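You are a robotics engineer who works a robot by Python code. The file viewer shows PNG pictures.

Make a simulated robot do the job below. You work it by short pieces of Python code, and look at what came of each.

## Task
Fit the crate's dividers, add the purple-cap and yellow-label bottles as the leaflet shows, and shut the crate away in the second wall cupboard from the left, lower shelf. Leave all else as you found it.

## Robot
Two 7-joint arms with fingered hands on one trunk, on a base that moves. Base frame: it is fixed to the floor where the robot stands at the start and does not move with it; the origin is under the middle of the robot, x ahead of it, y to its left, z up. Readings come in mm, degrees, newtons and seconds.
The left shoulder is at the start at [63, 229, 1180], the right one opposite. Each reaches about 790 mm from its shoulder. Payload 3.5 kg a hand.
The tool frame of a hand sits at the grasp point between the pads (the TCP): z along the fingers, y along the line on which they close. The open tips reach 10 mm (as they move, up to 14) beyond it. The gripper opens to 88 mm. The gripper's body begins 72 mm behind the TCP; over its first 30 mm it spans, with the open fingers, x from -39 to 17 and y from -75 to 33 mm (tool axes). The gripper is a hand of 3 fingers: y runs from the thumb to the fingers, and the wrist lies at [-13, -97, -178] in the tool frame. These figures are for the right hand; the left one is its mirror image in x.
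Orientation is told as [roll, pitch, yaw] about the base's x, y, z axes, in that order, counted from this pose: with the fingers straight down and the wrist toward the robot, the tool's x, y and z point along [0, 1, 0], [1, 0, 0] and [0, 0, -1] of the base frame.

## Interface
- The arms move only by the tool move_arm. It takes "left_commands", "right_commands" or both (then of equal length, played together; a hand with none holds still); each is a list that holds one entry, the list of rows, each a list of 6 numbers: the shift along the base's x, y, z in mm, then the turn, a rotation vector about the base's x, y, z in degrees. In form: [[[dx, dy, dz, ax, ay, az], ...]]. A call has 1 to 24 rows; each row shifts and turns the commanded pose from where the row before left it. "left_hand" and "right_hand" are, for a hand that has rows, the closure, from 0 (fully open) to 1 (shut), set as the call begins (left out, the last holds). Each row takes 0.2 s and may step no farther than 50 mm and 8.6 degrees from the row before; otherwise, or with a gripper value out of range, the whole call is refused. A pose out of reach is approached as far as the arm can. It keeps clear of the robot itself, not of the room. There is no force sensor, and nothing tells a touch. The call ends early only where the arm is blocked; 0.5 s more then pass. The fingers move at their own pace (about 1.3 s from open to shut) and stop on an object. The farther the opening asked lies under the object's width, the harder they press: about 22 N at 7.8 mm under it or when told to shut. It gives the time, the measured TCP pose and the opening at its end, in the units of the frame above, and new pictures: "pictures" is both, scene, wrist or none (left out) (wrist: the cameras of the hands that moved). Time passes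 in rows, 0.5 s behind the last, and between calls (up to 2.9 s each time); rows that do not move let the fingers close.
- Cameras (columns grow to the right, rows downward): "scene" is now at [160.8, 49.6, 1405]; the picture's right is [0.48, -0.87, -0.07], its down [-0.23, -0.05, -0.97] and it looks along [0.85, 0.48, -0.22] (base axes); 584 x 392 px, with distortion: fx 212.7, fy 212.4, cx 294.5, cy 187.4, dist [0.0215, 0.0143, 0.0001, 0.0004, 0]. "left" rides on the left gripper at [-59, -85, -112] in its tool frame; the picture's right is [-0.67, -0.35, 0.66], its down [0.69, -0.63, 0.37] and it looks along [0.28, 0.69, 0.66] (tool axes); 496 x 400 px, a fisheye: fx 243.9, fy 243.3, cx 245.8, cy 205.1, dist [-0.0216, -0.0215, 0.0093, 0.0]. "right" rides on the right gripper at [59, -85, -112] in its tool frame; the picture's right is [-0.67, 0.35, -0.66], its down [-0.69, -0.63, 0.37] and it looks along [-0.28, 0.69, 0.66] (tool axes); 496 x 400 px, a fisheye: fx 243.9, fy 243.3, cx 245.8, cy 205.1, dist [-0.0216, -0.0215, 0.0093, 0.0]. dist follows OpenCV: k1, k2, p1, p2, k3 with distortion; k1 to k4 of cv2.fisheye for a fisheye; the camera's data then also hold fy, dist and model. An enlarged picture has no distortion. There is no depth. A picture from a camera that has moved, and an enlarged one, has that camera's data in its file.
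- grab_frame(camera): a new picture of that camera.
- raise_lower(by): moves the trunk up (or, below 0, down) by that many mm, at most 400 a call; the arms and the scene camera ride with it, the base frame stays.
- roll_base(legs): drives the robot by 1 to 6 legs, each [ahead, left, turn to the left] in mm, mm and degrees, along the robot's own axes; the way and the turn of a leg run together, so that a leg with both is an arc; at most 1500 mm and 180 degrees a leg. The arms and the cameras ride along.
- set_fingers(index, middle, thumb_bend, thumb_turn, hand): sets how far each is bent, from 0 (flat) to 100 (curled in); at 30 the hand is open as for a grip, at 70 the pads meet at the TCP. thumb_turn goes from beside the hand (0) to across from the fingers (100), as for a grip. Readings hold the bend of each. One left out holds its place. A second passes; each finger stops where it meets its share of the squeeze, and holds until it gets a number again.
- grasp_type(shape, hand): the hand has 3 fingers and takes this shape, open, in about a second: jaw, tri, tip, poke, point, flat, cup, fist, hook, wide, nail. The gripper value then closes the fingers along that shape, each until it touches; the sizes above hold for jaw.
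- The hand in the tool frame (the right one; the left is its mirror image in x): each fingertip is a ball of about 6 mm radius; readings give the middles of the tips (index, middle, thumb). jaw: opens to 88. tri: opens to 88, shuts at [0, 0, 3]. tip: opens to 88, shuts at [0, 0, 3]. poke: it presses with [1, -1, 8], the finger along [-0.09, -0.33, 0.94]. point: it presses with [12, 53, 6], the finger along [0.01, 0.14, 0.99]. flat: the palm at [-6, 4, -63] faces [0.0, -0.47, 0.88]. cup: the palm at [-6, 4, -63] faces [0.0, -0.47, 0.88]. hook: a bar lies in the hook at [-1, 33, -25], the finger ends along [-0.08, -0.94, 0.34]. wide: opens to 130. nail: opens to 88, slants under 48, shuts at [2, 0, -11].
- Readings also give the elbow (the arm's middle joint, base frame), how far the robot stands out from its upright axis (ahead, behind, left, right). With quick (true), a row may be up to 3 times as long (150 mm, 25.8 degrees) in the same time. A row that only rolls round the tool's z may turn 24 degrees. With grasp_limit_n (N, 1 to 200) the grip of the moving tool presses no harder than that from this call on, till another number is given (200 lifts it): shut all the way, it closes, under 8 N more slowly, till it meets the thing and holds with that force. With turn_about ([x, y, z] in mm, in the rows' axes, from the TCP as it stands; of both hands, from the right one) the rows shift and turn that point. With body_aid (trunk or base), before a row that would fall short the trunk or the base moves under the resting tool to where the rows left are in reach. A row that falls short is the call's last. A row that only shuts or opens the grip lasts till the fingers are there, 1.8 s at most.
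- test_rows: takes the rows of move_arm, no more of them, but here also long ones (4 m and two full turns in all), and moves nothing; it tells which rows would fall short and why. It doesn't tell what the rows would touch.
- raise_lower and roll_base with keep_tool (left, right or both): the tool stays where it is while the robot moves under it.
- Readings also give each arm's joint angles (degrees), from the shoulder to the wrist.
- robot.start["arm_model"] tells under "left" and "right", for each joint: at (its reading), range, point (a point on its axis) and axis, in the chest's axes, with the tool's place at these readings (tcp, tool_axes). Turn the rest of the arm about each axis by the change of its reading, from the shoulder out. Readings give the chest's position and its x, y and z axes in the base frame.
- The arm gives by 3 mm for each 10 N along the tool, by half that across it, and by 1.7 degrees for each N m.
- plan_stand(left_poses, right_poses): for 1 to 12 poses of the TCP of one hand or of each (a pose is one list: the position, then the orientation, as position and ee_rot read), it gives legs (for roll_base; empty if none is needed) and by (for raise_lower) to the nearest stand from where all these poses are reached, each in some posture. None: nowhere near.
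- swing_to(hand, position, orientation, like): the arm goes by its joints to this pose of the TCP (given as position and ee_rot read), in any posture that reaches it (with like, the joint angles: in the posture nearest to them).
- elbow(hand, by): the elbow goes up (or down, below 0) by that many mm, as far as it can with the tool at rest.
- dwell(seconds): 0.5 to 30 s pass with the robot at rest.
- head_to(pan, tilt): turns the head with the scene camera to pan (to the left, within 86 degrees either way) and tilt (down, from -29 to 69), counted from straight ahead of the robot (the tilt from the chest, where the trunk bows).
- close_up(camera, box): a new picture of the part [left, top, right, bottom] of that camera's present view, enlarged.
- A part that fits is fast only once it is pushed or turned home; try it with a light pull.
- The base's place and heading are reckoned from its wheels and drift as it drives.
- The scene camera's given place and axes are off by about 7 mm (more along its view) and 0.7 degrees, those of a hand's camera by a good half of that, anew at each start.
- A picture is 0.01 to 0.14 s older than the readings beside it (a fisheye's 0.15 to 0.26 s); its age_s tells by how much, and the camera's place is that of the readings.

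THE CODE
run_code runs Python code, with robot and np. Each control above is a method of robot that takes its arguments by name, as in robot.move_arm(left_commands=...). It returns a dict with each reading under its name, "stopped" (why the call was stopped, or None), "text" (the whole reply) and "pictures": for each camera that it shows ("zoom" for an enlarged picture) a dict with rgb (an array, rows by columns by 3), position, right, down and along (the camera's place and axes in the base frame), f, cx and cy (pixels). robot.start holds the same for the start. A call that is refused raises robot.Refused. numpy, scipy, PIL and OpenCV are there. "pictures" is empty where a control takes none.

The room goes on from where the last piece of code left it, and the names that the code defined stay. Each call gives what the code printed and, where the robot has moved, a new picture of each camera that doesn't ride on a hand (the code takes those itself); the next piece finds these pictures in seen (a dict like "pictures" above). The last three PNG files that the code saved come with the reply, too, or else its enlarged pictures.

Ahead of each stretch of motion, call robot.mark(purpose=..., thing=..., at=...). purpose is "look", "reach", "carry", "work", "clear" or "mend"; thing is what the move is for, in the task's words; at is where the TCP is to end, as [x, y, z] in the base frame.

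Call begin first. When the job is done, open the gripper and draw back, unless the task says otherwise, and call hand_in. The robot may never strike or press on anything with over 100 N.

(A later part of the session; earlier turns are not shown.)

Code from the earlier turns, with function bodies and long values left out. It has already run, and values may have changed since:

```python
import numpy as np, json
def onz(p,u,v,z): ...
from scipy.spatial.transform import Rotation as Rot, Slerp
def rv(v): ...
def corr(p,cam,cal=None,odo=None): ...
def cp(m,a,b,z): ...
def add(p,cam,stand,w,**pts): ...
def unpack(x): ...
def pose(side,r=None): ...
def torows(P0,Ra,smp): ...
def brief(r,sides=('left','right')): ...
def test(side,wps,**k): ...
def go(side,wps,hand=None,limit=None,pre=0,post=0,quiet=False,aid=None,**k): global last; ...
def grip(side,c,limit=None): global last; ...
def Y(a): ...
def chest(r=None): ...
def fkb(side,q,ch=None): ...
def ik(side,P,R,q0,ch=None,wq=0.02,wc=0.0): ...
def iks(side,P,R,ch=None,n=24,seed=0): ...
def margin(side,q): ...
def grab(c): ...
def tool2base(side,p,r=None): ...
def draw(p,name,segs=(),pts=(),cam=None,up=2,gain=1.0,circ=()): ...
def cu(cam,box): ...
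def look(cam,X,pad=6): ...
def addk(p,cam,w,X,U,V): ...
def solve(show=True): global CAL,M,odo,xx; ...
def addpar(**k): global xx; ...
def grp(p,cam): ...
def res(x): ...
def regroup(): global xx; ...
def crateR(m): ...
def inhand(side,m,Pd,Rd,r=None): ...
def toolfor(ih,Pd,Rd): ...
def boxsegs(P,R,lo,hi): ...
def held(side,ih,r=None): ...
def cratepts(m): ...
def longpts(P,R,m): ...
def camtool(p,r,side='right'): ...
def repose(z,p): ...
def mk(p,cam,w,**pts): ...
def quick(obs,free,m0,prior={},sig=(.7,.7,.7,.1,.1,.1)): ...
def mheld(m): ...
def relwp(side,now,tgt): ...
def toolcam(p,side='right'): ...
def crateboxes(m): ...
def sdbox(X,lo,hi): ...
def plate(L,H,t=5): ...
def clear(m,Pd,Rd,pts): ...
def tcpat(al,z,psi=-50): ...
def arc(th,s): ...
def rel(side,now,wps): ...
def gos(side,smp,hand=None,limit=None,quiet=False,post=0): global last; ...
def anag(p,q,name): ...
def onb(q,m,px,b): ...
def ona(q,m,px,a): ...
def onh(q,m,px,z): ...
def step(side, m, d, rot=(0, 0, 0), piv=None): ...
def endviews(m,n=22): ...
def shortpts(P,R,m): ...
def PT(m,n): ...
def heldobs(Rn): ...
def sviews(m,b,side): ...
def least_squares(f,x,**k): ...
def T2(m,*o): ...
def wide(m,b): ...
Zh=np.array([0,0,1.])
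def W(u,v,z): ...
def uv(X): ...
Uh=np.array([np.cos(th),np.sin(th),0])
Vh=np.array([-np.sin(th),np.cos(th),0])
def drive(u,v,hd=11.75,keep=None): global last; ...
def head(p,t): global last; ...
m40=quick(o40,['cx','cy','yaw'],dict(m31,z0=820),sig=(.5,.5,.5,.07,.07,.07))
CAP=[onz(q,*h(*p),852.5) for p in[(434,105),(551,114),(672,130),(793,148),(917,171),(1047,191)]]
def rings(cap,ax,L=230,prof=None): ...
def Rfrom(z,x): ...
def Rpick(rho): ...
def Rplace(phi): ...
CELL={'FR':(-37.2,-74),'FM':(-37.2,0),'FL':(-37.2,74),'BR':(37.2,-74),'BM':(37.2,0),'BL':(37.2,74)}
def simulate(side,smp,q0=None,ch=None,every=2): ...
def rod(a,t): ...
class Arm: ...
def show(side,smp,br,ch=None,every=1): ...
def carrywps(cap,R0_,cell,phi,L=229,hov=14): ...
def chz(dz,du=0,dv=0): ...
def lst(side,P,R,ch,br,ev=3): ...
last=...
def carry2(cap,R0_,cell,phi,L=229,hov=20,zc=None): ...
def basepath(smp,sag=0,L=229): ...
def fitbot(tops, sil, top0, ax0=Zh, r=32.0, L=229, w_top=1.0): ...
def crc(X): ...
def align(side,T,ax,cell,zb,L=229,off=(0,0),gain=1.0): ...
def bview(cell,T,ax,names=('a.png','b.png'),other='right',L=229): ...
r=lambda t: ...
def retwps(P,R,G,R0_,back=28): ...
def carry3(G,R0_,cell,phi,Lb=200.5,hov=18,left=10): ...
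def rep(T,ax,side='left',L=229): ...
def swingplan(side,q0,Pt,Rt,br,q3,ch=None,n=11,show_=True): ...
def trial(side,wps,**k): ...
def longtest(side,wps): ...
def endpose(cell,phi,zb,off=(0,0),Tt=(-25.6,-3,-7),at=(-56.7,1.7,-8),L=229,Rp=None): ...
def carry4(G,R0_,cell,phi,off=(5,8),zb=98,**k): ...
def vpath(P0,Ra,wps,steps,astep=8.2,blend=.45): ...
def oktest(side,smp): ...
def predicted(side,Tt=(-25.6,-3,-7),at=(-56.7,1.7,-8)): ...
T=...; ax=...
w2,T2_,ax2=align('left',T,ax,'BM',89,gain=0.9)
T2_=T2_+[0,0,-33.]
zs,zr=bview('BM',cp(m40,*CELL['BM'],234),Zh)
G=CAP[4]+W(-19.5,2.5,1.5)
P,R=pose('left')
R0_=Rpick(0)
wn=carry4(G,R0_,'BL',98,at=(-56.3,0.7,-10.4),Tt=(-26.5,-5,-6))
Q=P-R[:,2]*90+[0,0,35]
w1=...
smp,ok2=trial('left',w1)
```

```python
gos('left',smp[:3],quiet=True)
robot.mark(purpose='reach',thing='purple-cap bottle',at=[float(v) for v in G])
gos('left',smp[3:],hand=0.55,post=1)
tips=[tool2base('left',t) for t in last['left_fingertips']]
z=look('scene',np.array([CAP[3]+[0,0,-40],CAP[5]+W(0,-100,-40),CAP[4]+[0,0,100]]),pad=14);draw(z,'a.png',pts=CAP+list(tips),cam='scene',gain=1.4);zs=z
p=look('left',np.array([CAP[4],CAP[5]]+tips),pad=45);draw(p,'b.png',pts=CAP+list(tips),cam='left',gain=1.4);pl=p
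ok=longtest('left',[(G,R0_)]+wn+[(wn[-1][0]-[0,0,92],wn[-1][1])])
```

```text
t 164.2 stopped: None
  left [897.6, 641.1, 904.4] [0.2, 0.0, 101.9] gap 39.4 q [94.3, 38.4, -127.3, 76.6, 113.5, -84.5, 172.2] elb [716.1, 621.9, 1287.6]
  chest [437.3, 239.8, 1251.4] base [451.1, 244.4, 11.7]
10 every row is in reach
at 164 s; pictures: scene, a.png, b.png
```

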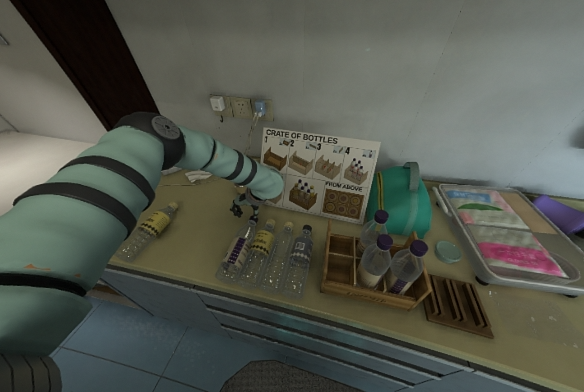

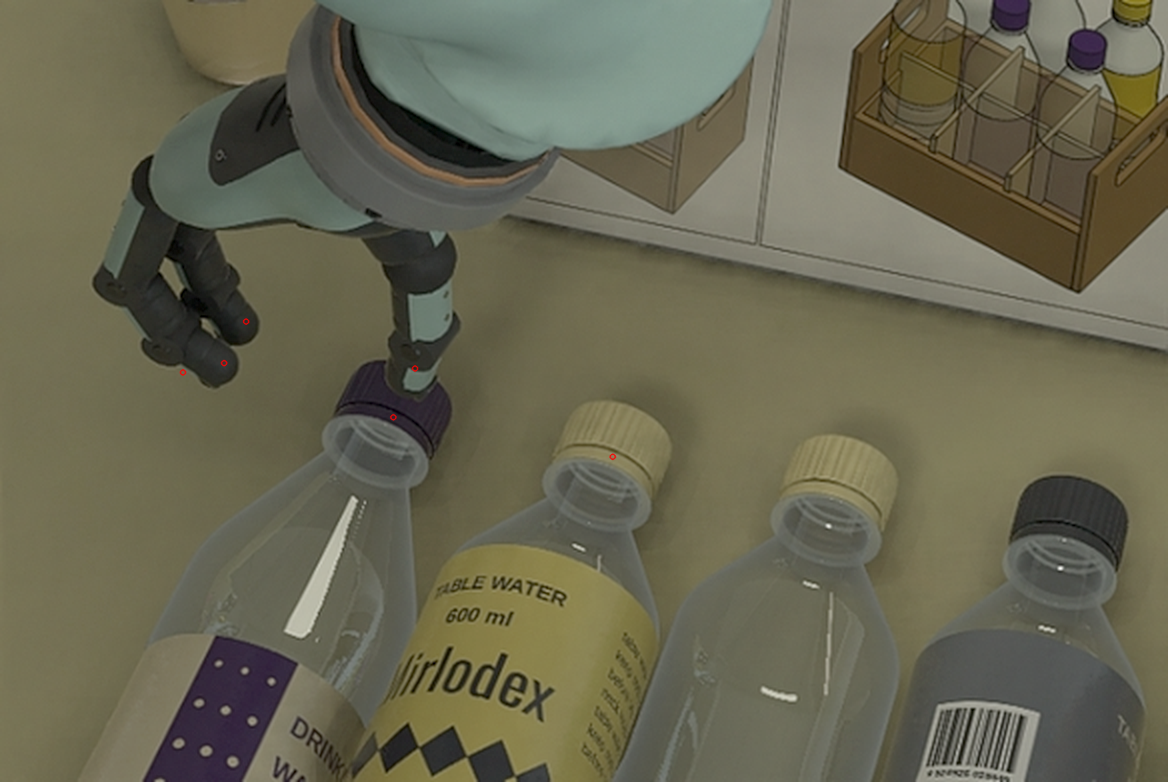

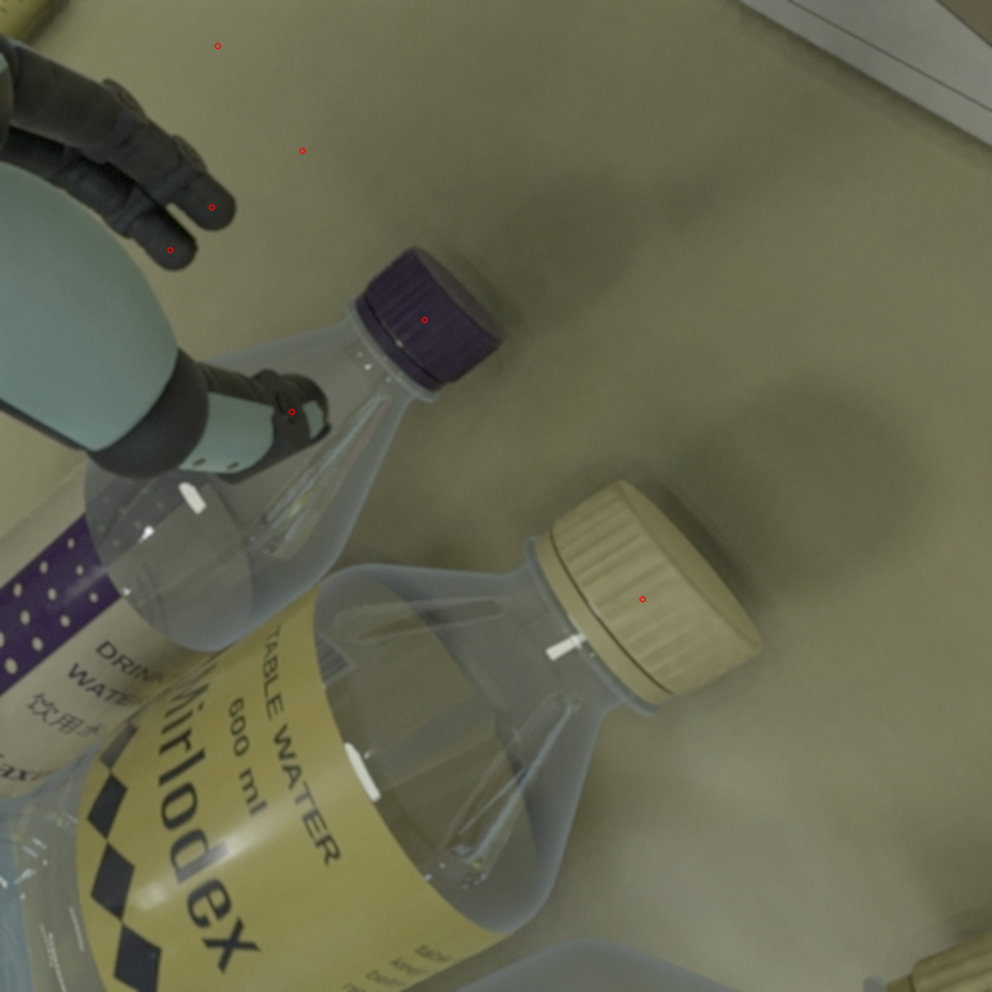

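```python
go('left',[(G,R0_)],step=25)
grip('left',1.0,8)
P,R=pose('left')
z=look('scene',np.array([W(790,620,820),W(790,330,820),W(1060,620,920),W(1060,330,900)]),pad=6);draw(z,'a.png',pts=CAP,cam='scene',gain=1.4);zs=z
p=look('left',np.array([P+W(30,0,0),P-W(50,0,0),P+W(0,30,0),P-W(0,30,0)]),pad=40);draw(p,'b.png',pts=[CAP[4]]+[tool2base('left',t) for t in last['left_fingertips']],cam='left',gain=1.4);pl=p
wn=carry4(G,R0_,'BL',98,at=(-56.3,0.7,-10.4),Tt=(-26.5,-5,-6),off=(1,2),zb=100)
smp=vpath(P,R,wn,[26,34,46,46,46,47,47,30]);oktest('left',smp)
print(np.c_[basepath(smp,0,209.5),basepath(smp,12,209.5)].round(0))
```

```text
t 165.2 stopped: None
  left [897.0, 639.5, 853.9] [0.0, -0.2, 101.4] gap 39.4 q [87.5, 33.8, -127.1, 69.5, 110.0, -81.3, 171.5] elb [717.6, 613.2, 1246.6]
  chest [437.6, 239.9, 1251.4] base [451.1, 244.4, 11.7]
t 166.3 stopped: None
  left [896.8, 639.5, 854.1] [-0.1, -0.2, 101.4] gap 24.1 q [87.6, 33.9, -127.1, 69.6, 109.9, -81.2, 171.6] elb [719.3, 611.9, 1244.8]
  chest [437.5, 239.8, 1251.4] base [451.1, 244.4, 11.7]
  tips [[-5.3, 13.0, 4.3], [9.2, 18.7, 2.7], [-0.3, -22.8, 2.8]] [63.0, 59.0, 56.0, 100.0]
22 every row is in reach
[[808. 449. 835. 813. 449. 794.]
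 [809. 456. 860. 814. 456. 820.]
 [809. 462. 889. 815. 462. 848.]
 [811. 469. 913. 819. 468. 873.]
 [815. 474. 933. 827. 472. 895.]
 [821. 476. 940. 835. 472. 903.]
 [829. 476. 944. 846. 469. 909.]
 [839. 473. 947. 859. 464. 915.]
 [851. 468. 951. 873. 456. 921.]
 [865. 459. 952. 888. 443. 925.]
 [880. 447. 952. 904. 428. 929.]
 [896. 432. 954. 921. 409. 934.]
 [913. 414. 957. 937. 388. 942.]
 [930. 393. 962. 953. 362. 951.]
 [946. 359. 965. 965. 324. 958.]
 [961. 320. 970. 975. 282. 967.]
 [975. 279. 976. 980. 238. 977.]
 [981. 233. 978. 979. 192. 980.]
 [985. 185. 978. 979. 148. 980.]
 [986. 163. 962. 979. 127. 965.]
 [986. 163. 934. 979. 127. 936.]
 [986. 163. 919. 979. 127. 921.]]
at 166 s; pictures: scene, a.png, b.png
```

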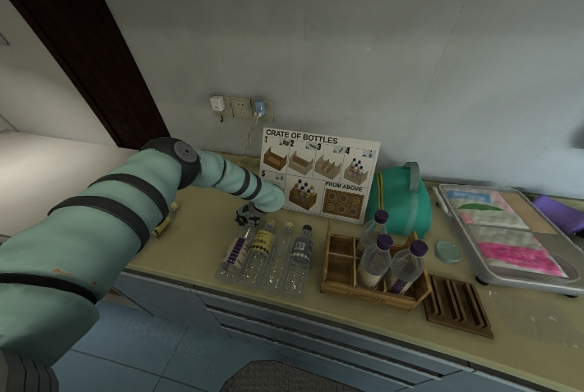

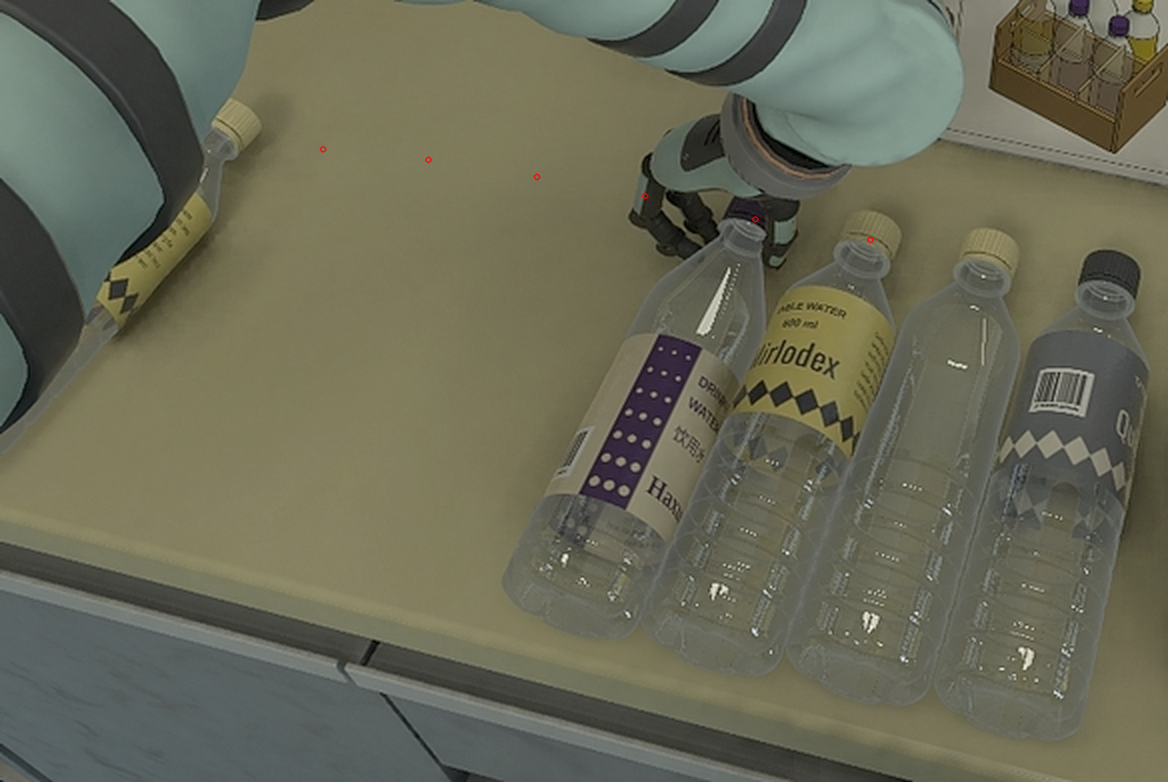

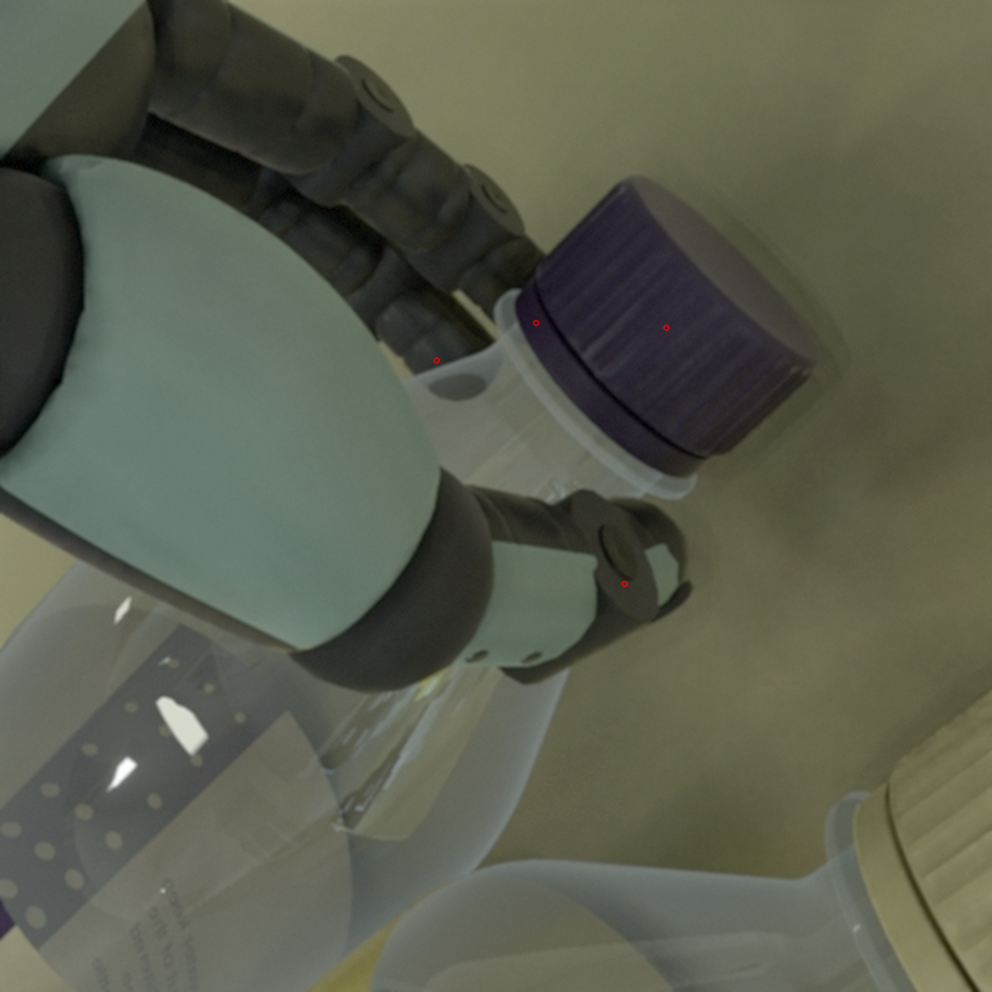

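```python
robot.mark(purpose='carry',thing='purple-cap bottle',at=[float(v) for v in wn[-1][0]-[0,0,94]])
wn=carry4(G,R0_,'BL',98,at=(-56.3,0.7,-10.4),Tt=(-26.5,-5,-6),off=(1,4),zb=156)[:-1]
smp=vpath(P,R,wn,[26,34,46,46,46,47,40])
if oktest('left',smp):
    gos('left',smp,post=2);print(last['left_fingertips'],last['left_bend'])
    T,ax=predicted('left',at=(-56.3,0.7,-10.4),Tt=(-26.5,-5,-6));zs,zr=bview('BL',T,ax)
```

```text
20 every row is in reach
t 171.0 stopped: None
  left [934.0, 326.4, 1181.8] [-79.6, -0.5, 3.6] gap 21.4 q [67.6, 55.9, -65.9, 110.0, 37.6, -9.7, 132.1] elb [638.6, 713.2, 1216.6]
  chest [437.2, 241.7, 1250.1] base [451.1, 244.4, 11.7]
[[-4.0, 12.8, 2.8], [9.5, 16.7, 3.2], [1.9, -18.7, 2.0]] [64.0, 61.0, 60.0, 100.0]
at 171 s; pictures: scene, a.png, b.png
```

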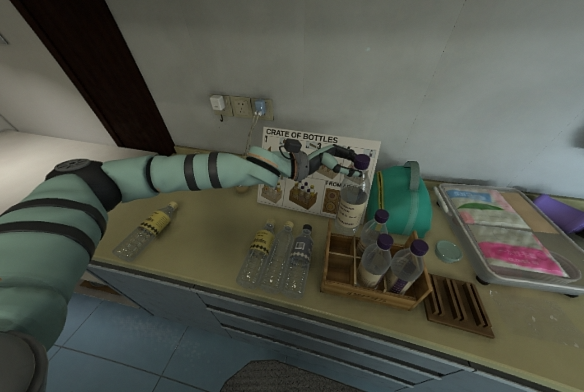

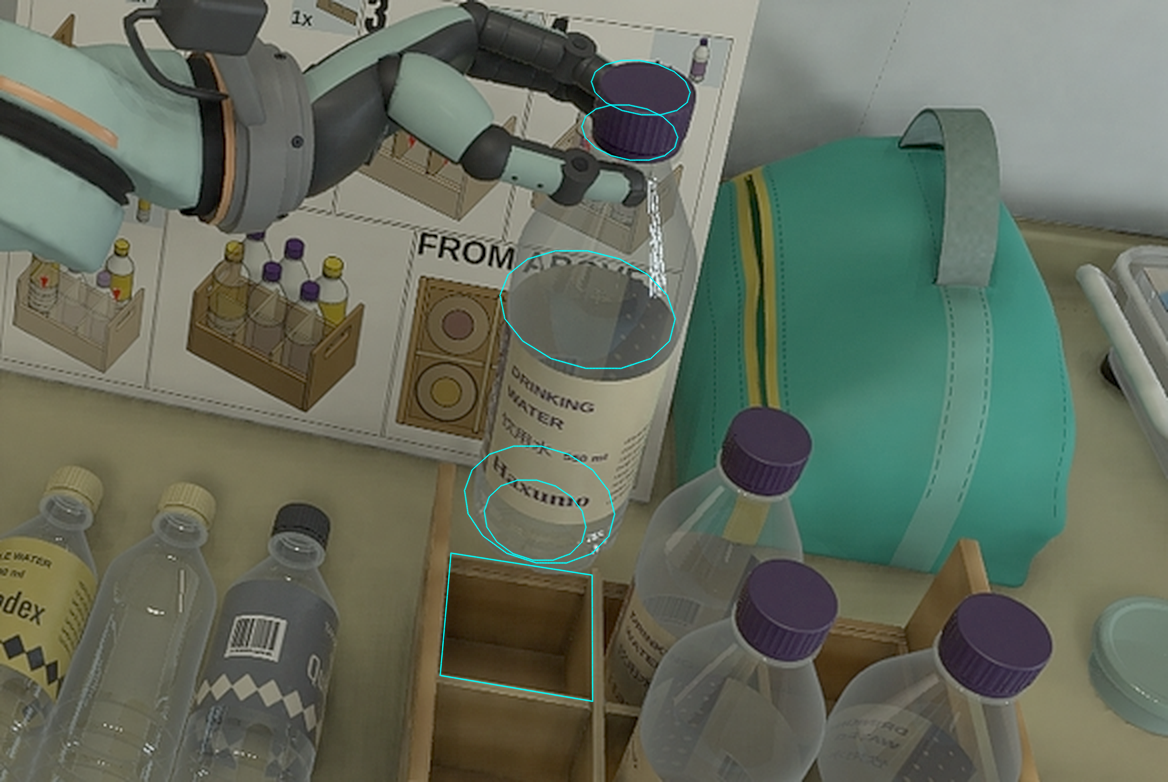

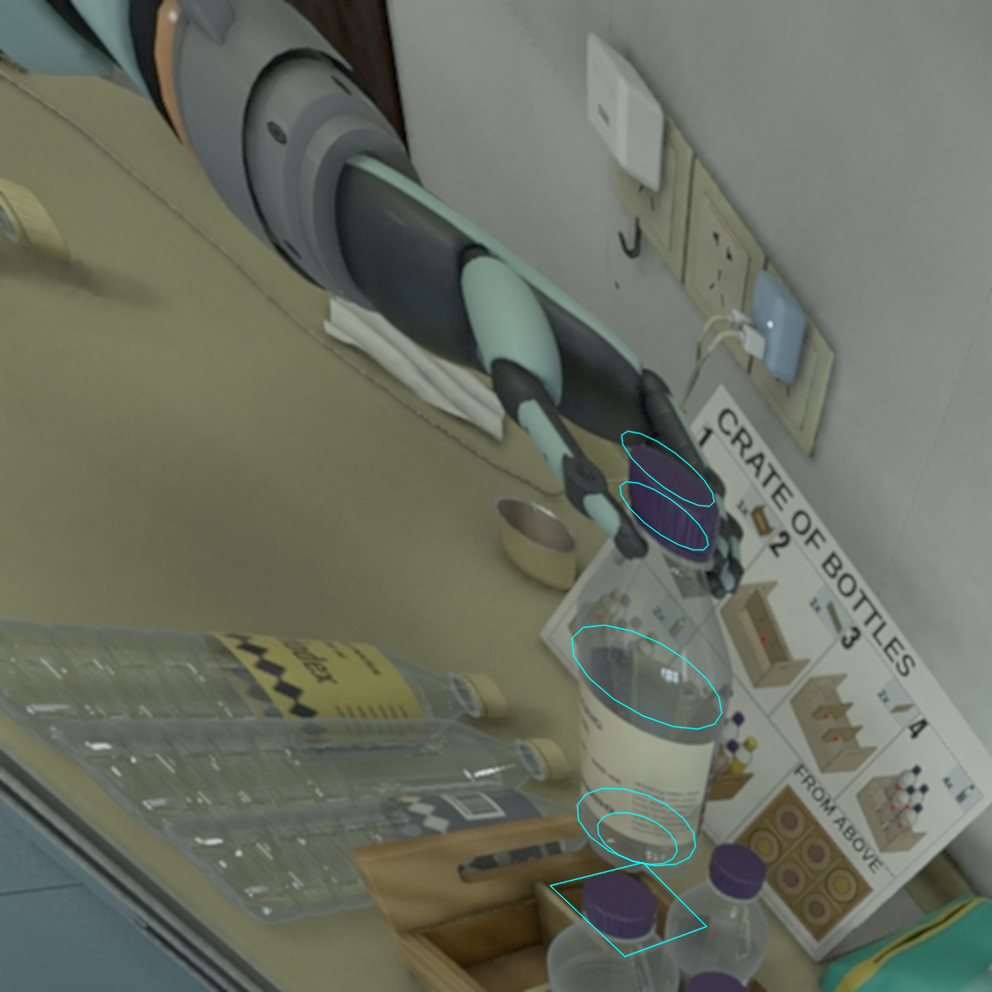

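```python
T,ax=fitbot([(zs,'scene',646,90),(zr,'right',674,478)],[(zs,'scene',505,330),(zs,'scene',486,450),(zs,'scene',665,370),(zs,'scene',631,490),(zr,'right',580,700),(zr,'right',580,790),(zr,'right',721,740),(zr,'right',704,820)],T,r=31)
rep(T,ax)
w1_,_,_=align('left',T,ax,'BL',146,off=(0,-1));w2,T2_,ax2=align('left',T,ax,'BL',90,off=(0,-0.5))
if longtest('left',[w1_,w2]):
    P,R=pose('left');gos('left',vpath(P,R,[w1_,w2],[14,24],astep=3,blend=.2),post=2)
    zs,zr=bview('BL',T2_,ax2);print(last['left_fingertips'])
```

```text
res [ 0.   0.3  0.1  0.3 -0.2 -0.1 -0.2 -0.9 -0.9 -0.5  0.   1.   0.9  0.4  0.  -0.  -0. ]
top [ 41.6  76.  387.3] base [ 39.   73.2 158.3] tilt [0.6 0.7] top in tool [-25.2  -3.7  -4. ] axis in tool [-56.2   1.  -11.1]
2 every row is in reach
t 172.5 stopped: None
  left [929.8, 321.2, 1111.0] [-78.9, -0.6, 3.5] gap 20.9 q [57.1, 50.7, -63.8, 106.8, 31.0, -7.6, 126.2] elb [627.1, 705.0, 1159.8]
  chest [437.4, 241.3, 1250.1] base [451.1, 244.4, 11.7]
[[-4.0, 12.8, 2.8], [9.5, 16.7, 3.2], [1.9, -18.7, 2.0]]
at 173 s; pictures: scene, a.png, b.png
```

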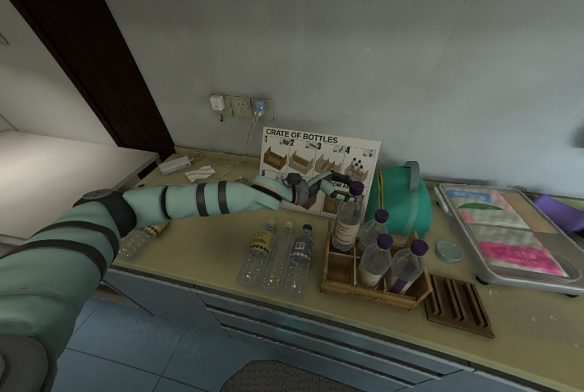

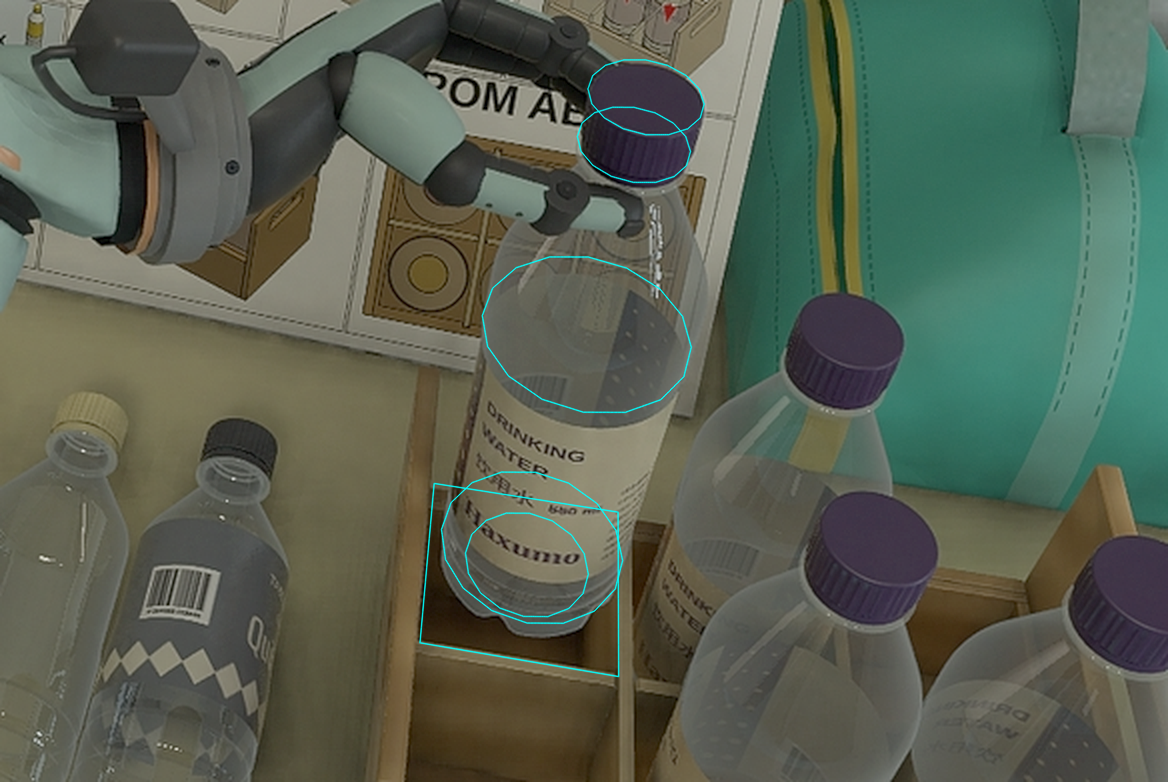

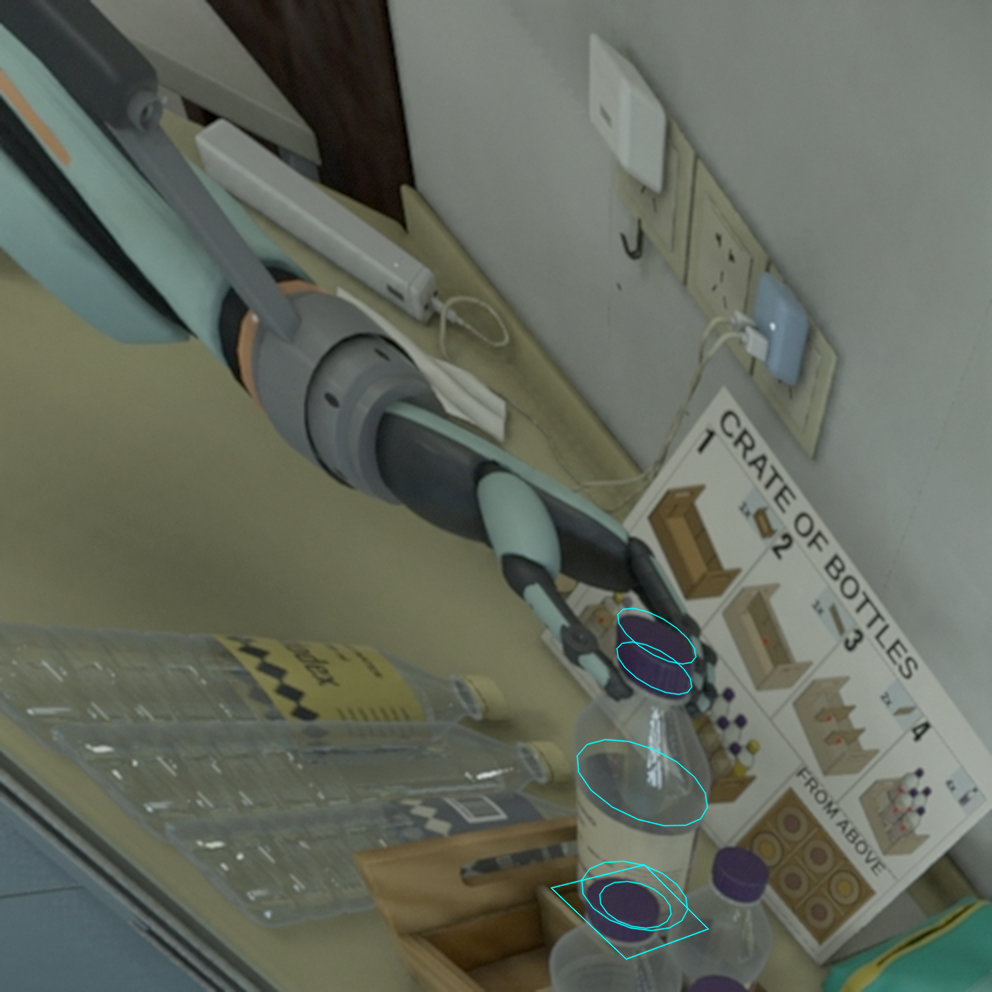

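```python
P,R=pose('left');d=crateR(m40)@np.array([2.,0,0])
gos('left',vpath(P,R,[(P+d+[0,0,-4.],R),(P+d+[0,0,-34.],R)],[8,15],blend=.2),post=2)
T2_=T2_+d+[0,0,-34.]
zs,zr=bview('BL',T2_,ax2);print(last['left_fingertips'])
z=look('scene',np.array([CAP[5]+W(25,50,0),CAP[5]+W(-80,50,0),CAP[5]+W(-80,-110,0),CAP[5]+W(25,-110,20)]),pad=3)
prof=[(9,15.5),(-9,15.5),(-11,16.5),(-18,13.5),(-46,32),(-60,32)]
draw(z,'c.png',segs=rings(CAP[5],Uh,prof=prof),pts=[CAP[5]],cam='scene',gain=1.4);zy=z
```

```text
t 173.8 stopped: None
  left [930.9, 321.9, 1078.2] [-78.9, -0.7, 3.5] gap 20.3 q [53.6, 48.1, -64.1, 103.3, 28.5, -4.3, 122.9] elb [620.7, 700.0, 1142.4]
  chest [437.4, 241.4, 1250.1] base [451.1, 244.4, 11.7]
[[-4.0, 12.8, 2.8], [9.4, 17.3, 2.9], [-0.3, -19.4, 3.1]]
at 174 s; pictures: scene, a.png, b.png, c.png
```

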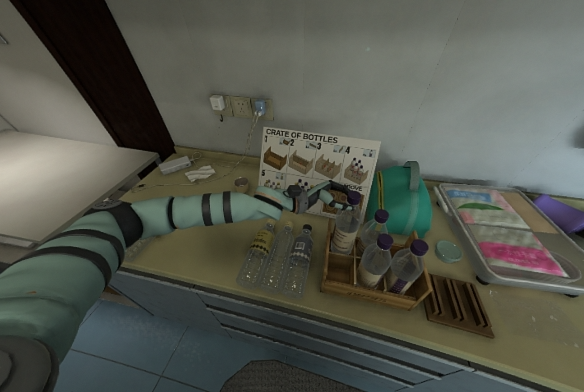

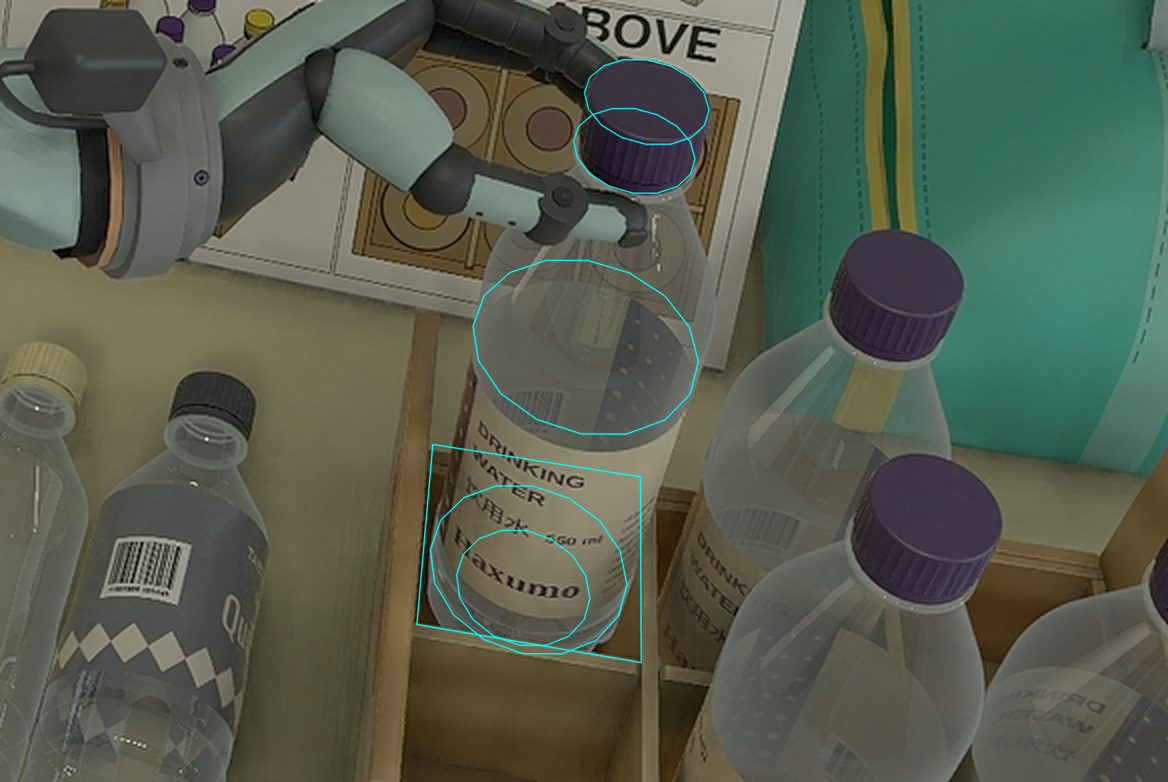

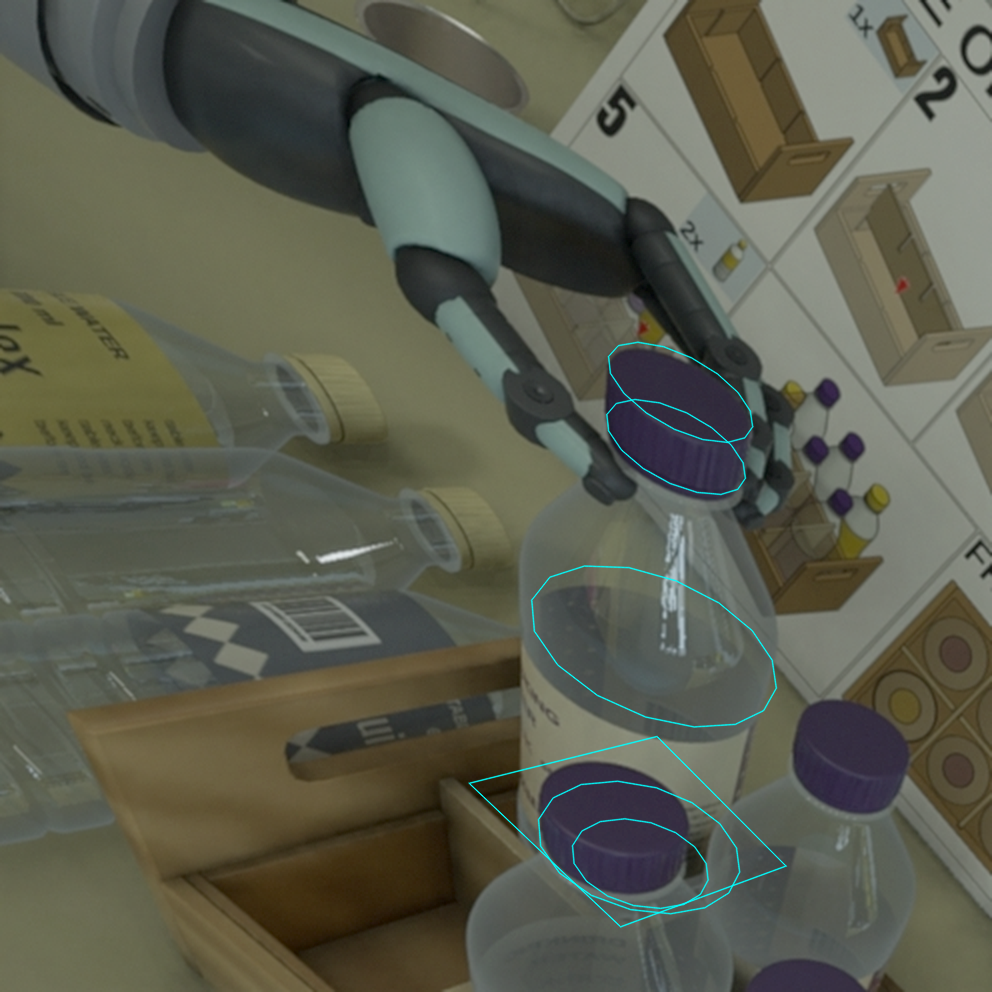

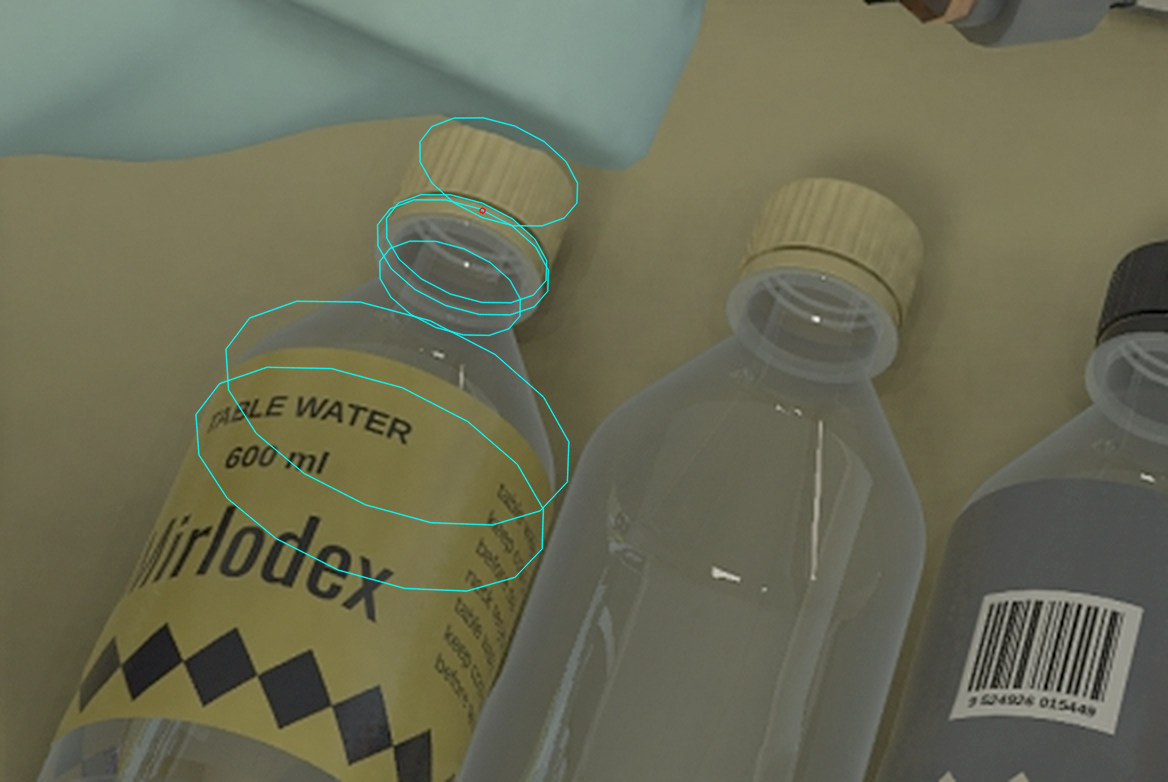

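```python
P,R=pose('left');d=crateR(m40)@np.array([0.8,0,-48.5])
go('left',[(P+d,R)],step=18)
P,R=pose('left')
robot.mark(purpose='clear',thing='purple-cap bottle',at=[float(v) for v in P-R[:,2]*80+[0,0,45]])
grip('left',0.49,8)
zs,zr=bview('BL',cp(m40,*CELL['BL'],234),Zh)
P,R=pose('left')
beta=15
RY=rv(Vh*beta)@Rpick(0);print('z',uv(RY[:,2]).round(2),'x',uv(RY[:,0]).round(2))
G=CAP[5]+W(-17.5,3.5,1.5)
atY=np.array([-np.cos(np.radians(24)),0.012,-np.sin(np.radians(24))]);TtY=(-24,-4,-12)
Pe,R1=endpose('BR',98,250,(0,0),Tt=TtY,at=atY,L=231)
sl=Slerp([0,1],Rot.from_matrix([RY,R1]));r=lambda t:sl(t).as_matrix()
u,v,_=uv(G)
wn=[(G+W(0,8,25),r(.01)),(G+W(0,12,70),r(.03)),(W(u-2,v,1010),r(.17)),(W(u-10,v-45,1100),r(.44)),(W(990,265,1200),r(.76)),(W(985,185,Pe[2]),r(.97)),(Pe,R1)]
Q=P-R[:,2]*75+[0,0,25]
sl2=Slerp([0,1],Rot.from_matrix([R,RY]));r2=lambda t:sl2(t).as_matrix()
w1=[(P-R[:,2]*26+[0,0,-2],R),(Q,r2(.03)),(W(995,265,1080),r2(.3)),(W(1003,330,1050),r2(.62)),(W(u,v-8,985),r2(.9)),(G+[0,0,75],RY),(G+[0,0,50],RY)]
ok=longtest('left',w1+[(G,RY)]+wn+[(Pe-[0,0,220],R1)])
smp,ok2=trial('left',w1)
q=simulate('left',smp,every=4)
smpc=vpath(G,RY,wn+[(Pe-[0,0,220],R1)],[26,34,46]);simulate('left',smpc,q0=q,every=4)
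print(np.array([np.r_[uv(p_-R_@atY*207),uv(p_)] for p_,R_ in smpc[:24:2]]).round(0))
```

```text
t 175.1 stopped: None
  left [932.0, 322.1, 1030.6] [-78.9, -0.7, 3.5] gap 21.1 q [49.1, 44.3, -65.0, 97.2, 24.9, 1.3, 118.0] elb [616.5, 687.4, 1112.7]
  chest [437.4, 241.3, 1250.1] base [451.1, 244.4, 11.7]
t 176.5 stopped: None
  left [931.8, 321.7, 1030.3] [-78.8, -0.7, 3.5] gap 43.8 q [49.0, 44.2, -64.9, 97.2, 24.9, 1.1, 118.0] elb [616.5, 687.4, 1112.7]
  chest [437.4, 241.3, 1250.0] base [451.1, 244.4, 11.7]
  tips [[-4.3, 27.5, 4.0], [10.0, 28.0, 2.5], [-0.5, -28.8, 3.3]] [50.0, 50.0, 50.0, 100.0]
z [-0.3 -0.  -1. ] x [-1.  -0.   0.3]
16 every row is in reach
19 every row is in reach
0 [ 981.  147. 1034.] [ 50.  48. -67.  97.  26.   4. 118.] m 47 e 0.0 elb [ 742.  558. 1126.]
4 [ 992.  238. 1076.] [ 63.  68. -72. 113.  50. -22. 129.] m 31 e 0.0 elb [ 725.  615. 1231.]
8 [ 999.  294. 1067.] [ 77.  69. -77. 115.  78. -61. 144.] m 28 e 0.0 elb [ 739.  605. 1279.]
12 [1005.  340. 1033.] [ 88.  59. -89. 101. 101. -92. 160.] m 12 e 0.0 elb [ 782.  552. 1303.]
16 [1013.  374.  962.] [  91.   37. -106.   70.  125. -111.  168.] m 4 e 0.0 elb [ 829.  453. 1275.]
18 [1013.  378.  904.] [  84.   26. -108.   51.  127. -113.  165.] m 7 e 0.0 elb [ 832.  411. 1220.]
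0 [1013.  382.  866.] [  79.   22. -107.   45.  122. -109.  161.] m 11 e 0.0 elb [ 827.  402. 1189.]
4 [1011.  378. 1008.] [  95.   49. -102.   87.  116. -102.  162.] m 10 e 0.0 elb [ 807.  505. 1313.]
8 [1003.  334. 1099.] [ 94.  67. -88. 109. 100. -83. 147.] m 25 e 0.0 elb [ 753.  578. 1339.]
12 [ 992.  277. 1182.] [ 87.  76. -73. 116.  92. -56. 123.] m 28 e 0.0 elb [ 718.  613. 1330.]
16 [ 985.  183. 1271.] [ 82.  68. -62. 111.  96. -33.  97.] m 33 e 0.0 elb [ 747.  593. 1306.]
20 [ 985.    5. 1274.] [ 88.  37. -61.  98.  69. -42. 122.] m 46 e 0.0 elb [ 828.  454. 1281.]
24 [ 985.  -23. 1122.] [ 68.  25. -61.  92.  45. -36. 118.] m 48 e 0.0 elb [ 814.  426. 1156.]
26 [ 985.  -23. 1054.] [ 60.  21. -62.  87.  39. -29. 112.] m 44 e 0.0 elb [ 794.  419. 1112.]
[[ 808.  381.  833. 1013.  382.  866.]
 [ 810.  397.  888. 1013.  389.  929.]
 [ 819.  412.  937. 1011.  378. 1008.]
 [ 836.  411.  951. 1007.  356. 1055.]
 [ 860.  399.  964. 1003.  334. 1099.]
 [ 888.  371.  978.  998.  306. 1141.]
 [ 918.  332.  997.  992.  277. 1182.]
 [ 949.  271. 1027.  988.  236. 1227.]
 [ 977.  192. 1064.  985.  183. 1271.]
 [ 981.   99. 1067.  985.   95. 1274.]
 [ 984.    6. 1067.  985.    5. 1274.]
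 [ 985.  -23. 1005.  985.  -23. 1212.]]
at 177 s; pictures: scene, a.png, b.png
```

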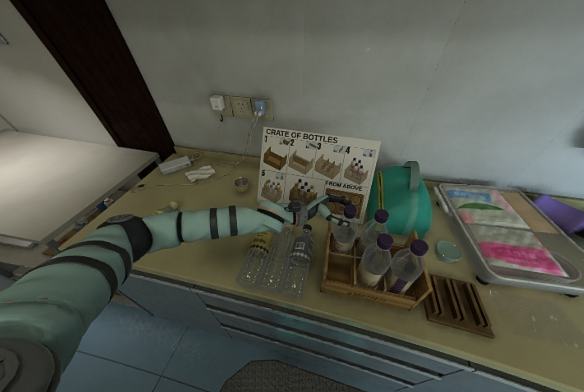

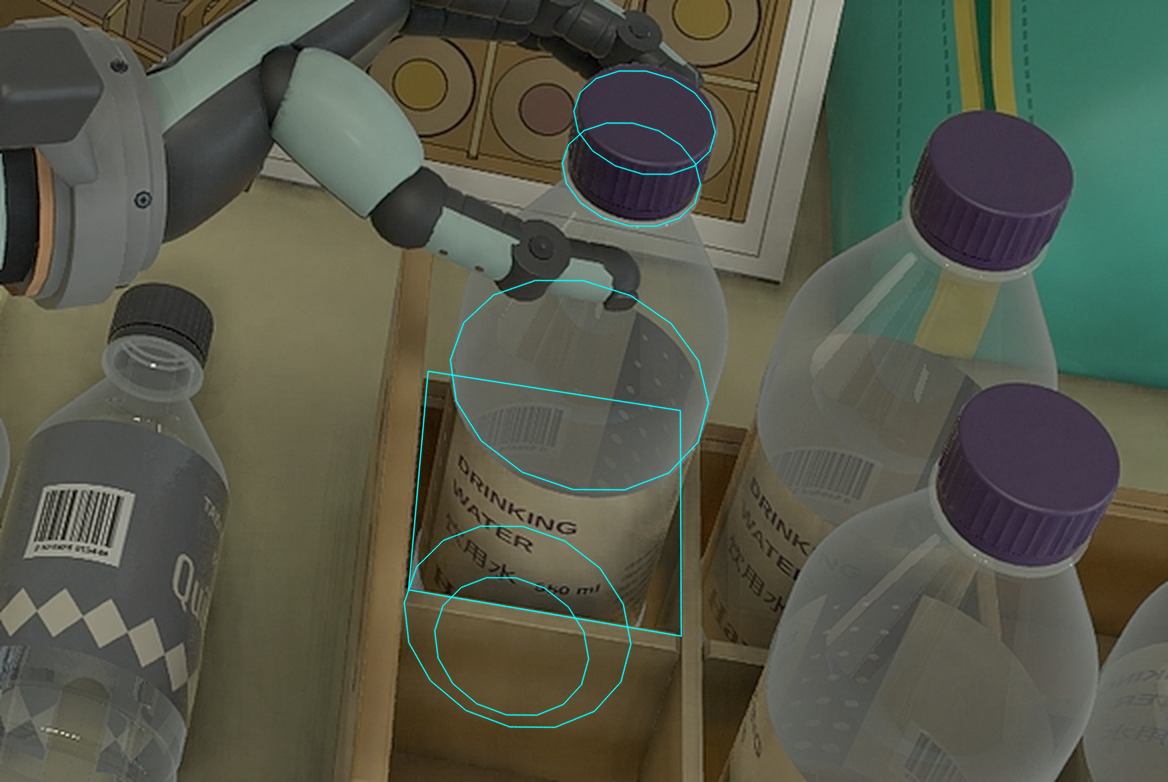

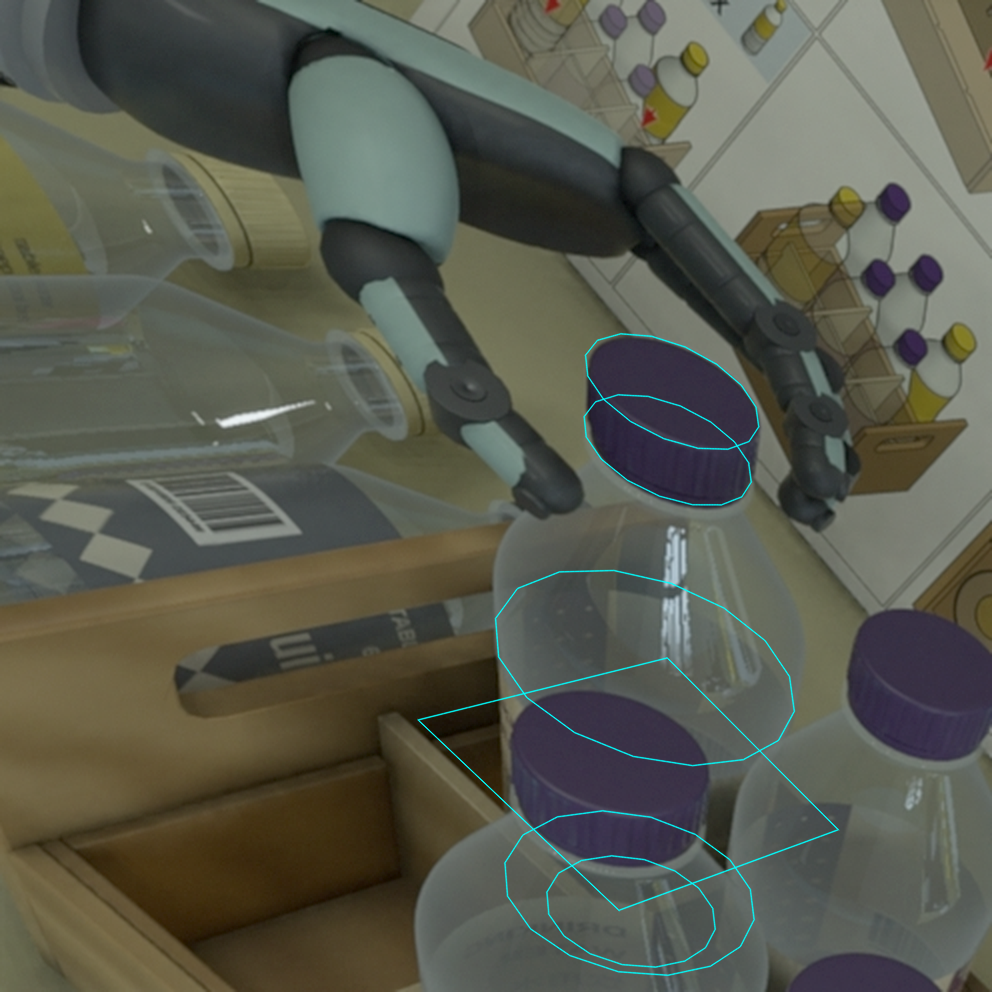

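```python
p=corr(grab('scene'),'scene')
for px in ((258,203),(310,211.5),(366,220)): print('leaflet foot',uv(onz(p,*px,820)).round(0))
cm=np.array([uv(p_+R_@np.array([-59,-85,-112.])) for p_,R_ in smp+[(G,RY)]+smpc]);i=cm[:,0].argmax();print('cam max u',cm[i].round(0))
wr=np.array([uv(p_+R_@np.array([13,-97,-178.])) for p_,R_ in smp+[(G,RY)]+smpc]);print('wrist max u',wr[wr[:,0].argmax()].round(0),'min v',wr[wr[:,1].argmin()].round(0))
if cm[i,0]<1112:
    gos('left',smp[:3],quiet=True)
    robot.mark(purpose='reach',thing='yellow-label bottle',at=[float(v) for v in G])
    gos('left',smp[3:],hand=0.52,post=1)
    tips=[tool2base('left',t) for t in last['left_fingertips']]
    z=look('scene',np.array([CAP[4]+[0,0,-40],CAP[5]+W(0,-140,-40),CAP[5]+[0,0,100]]),pad=10);draw(z,'a.png',pts=[CAP[5]]+list(tips),cam='scene',gain=1.4);zs=z
    p=look('left',np.array([CAP[5],CAP[5]+W(0,-65,0)]+tips),pad=45);draw(p,'b.png',pts=[CAP[5]]+list(tips),segs=rings(CAP[5],Uh,prof=[(9,15.5),(-12,16.5),(-53,31)]),cam='left',gain=1.4);pl=p
```

```text
leaflet foot [1136.  469.  820.]
leaflet foot [1142.  254.  820.]
leaflet foot [1151.   41.  820.]
cam max u [1099.  293.  997.]
wrist max u [1046.  281. 1079.] min v [ 912.  157. 1271.]
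t 181.6 stopped: None
  left [912.2, 573.0, 901.9] [15.1, -0.1, 101.7] gap 42.8 q [86.3, 26.4, -111.9, 54.6, 128.9, -110.9, 165.8] elb [735.4, 574.0, 1228.6]
  chest [437.7, 241.2, 1249.8] base [451.1, 244.4, 11.7]
at 182 s; pictures: scene, a.png, b.png
```

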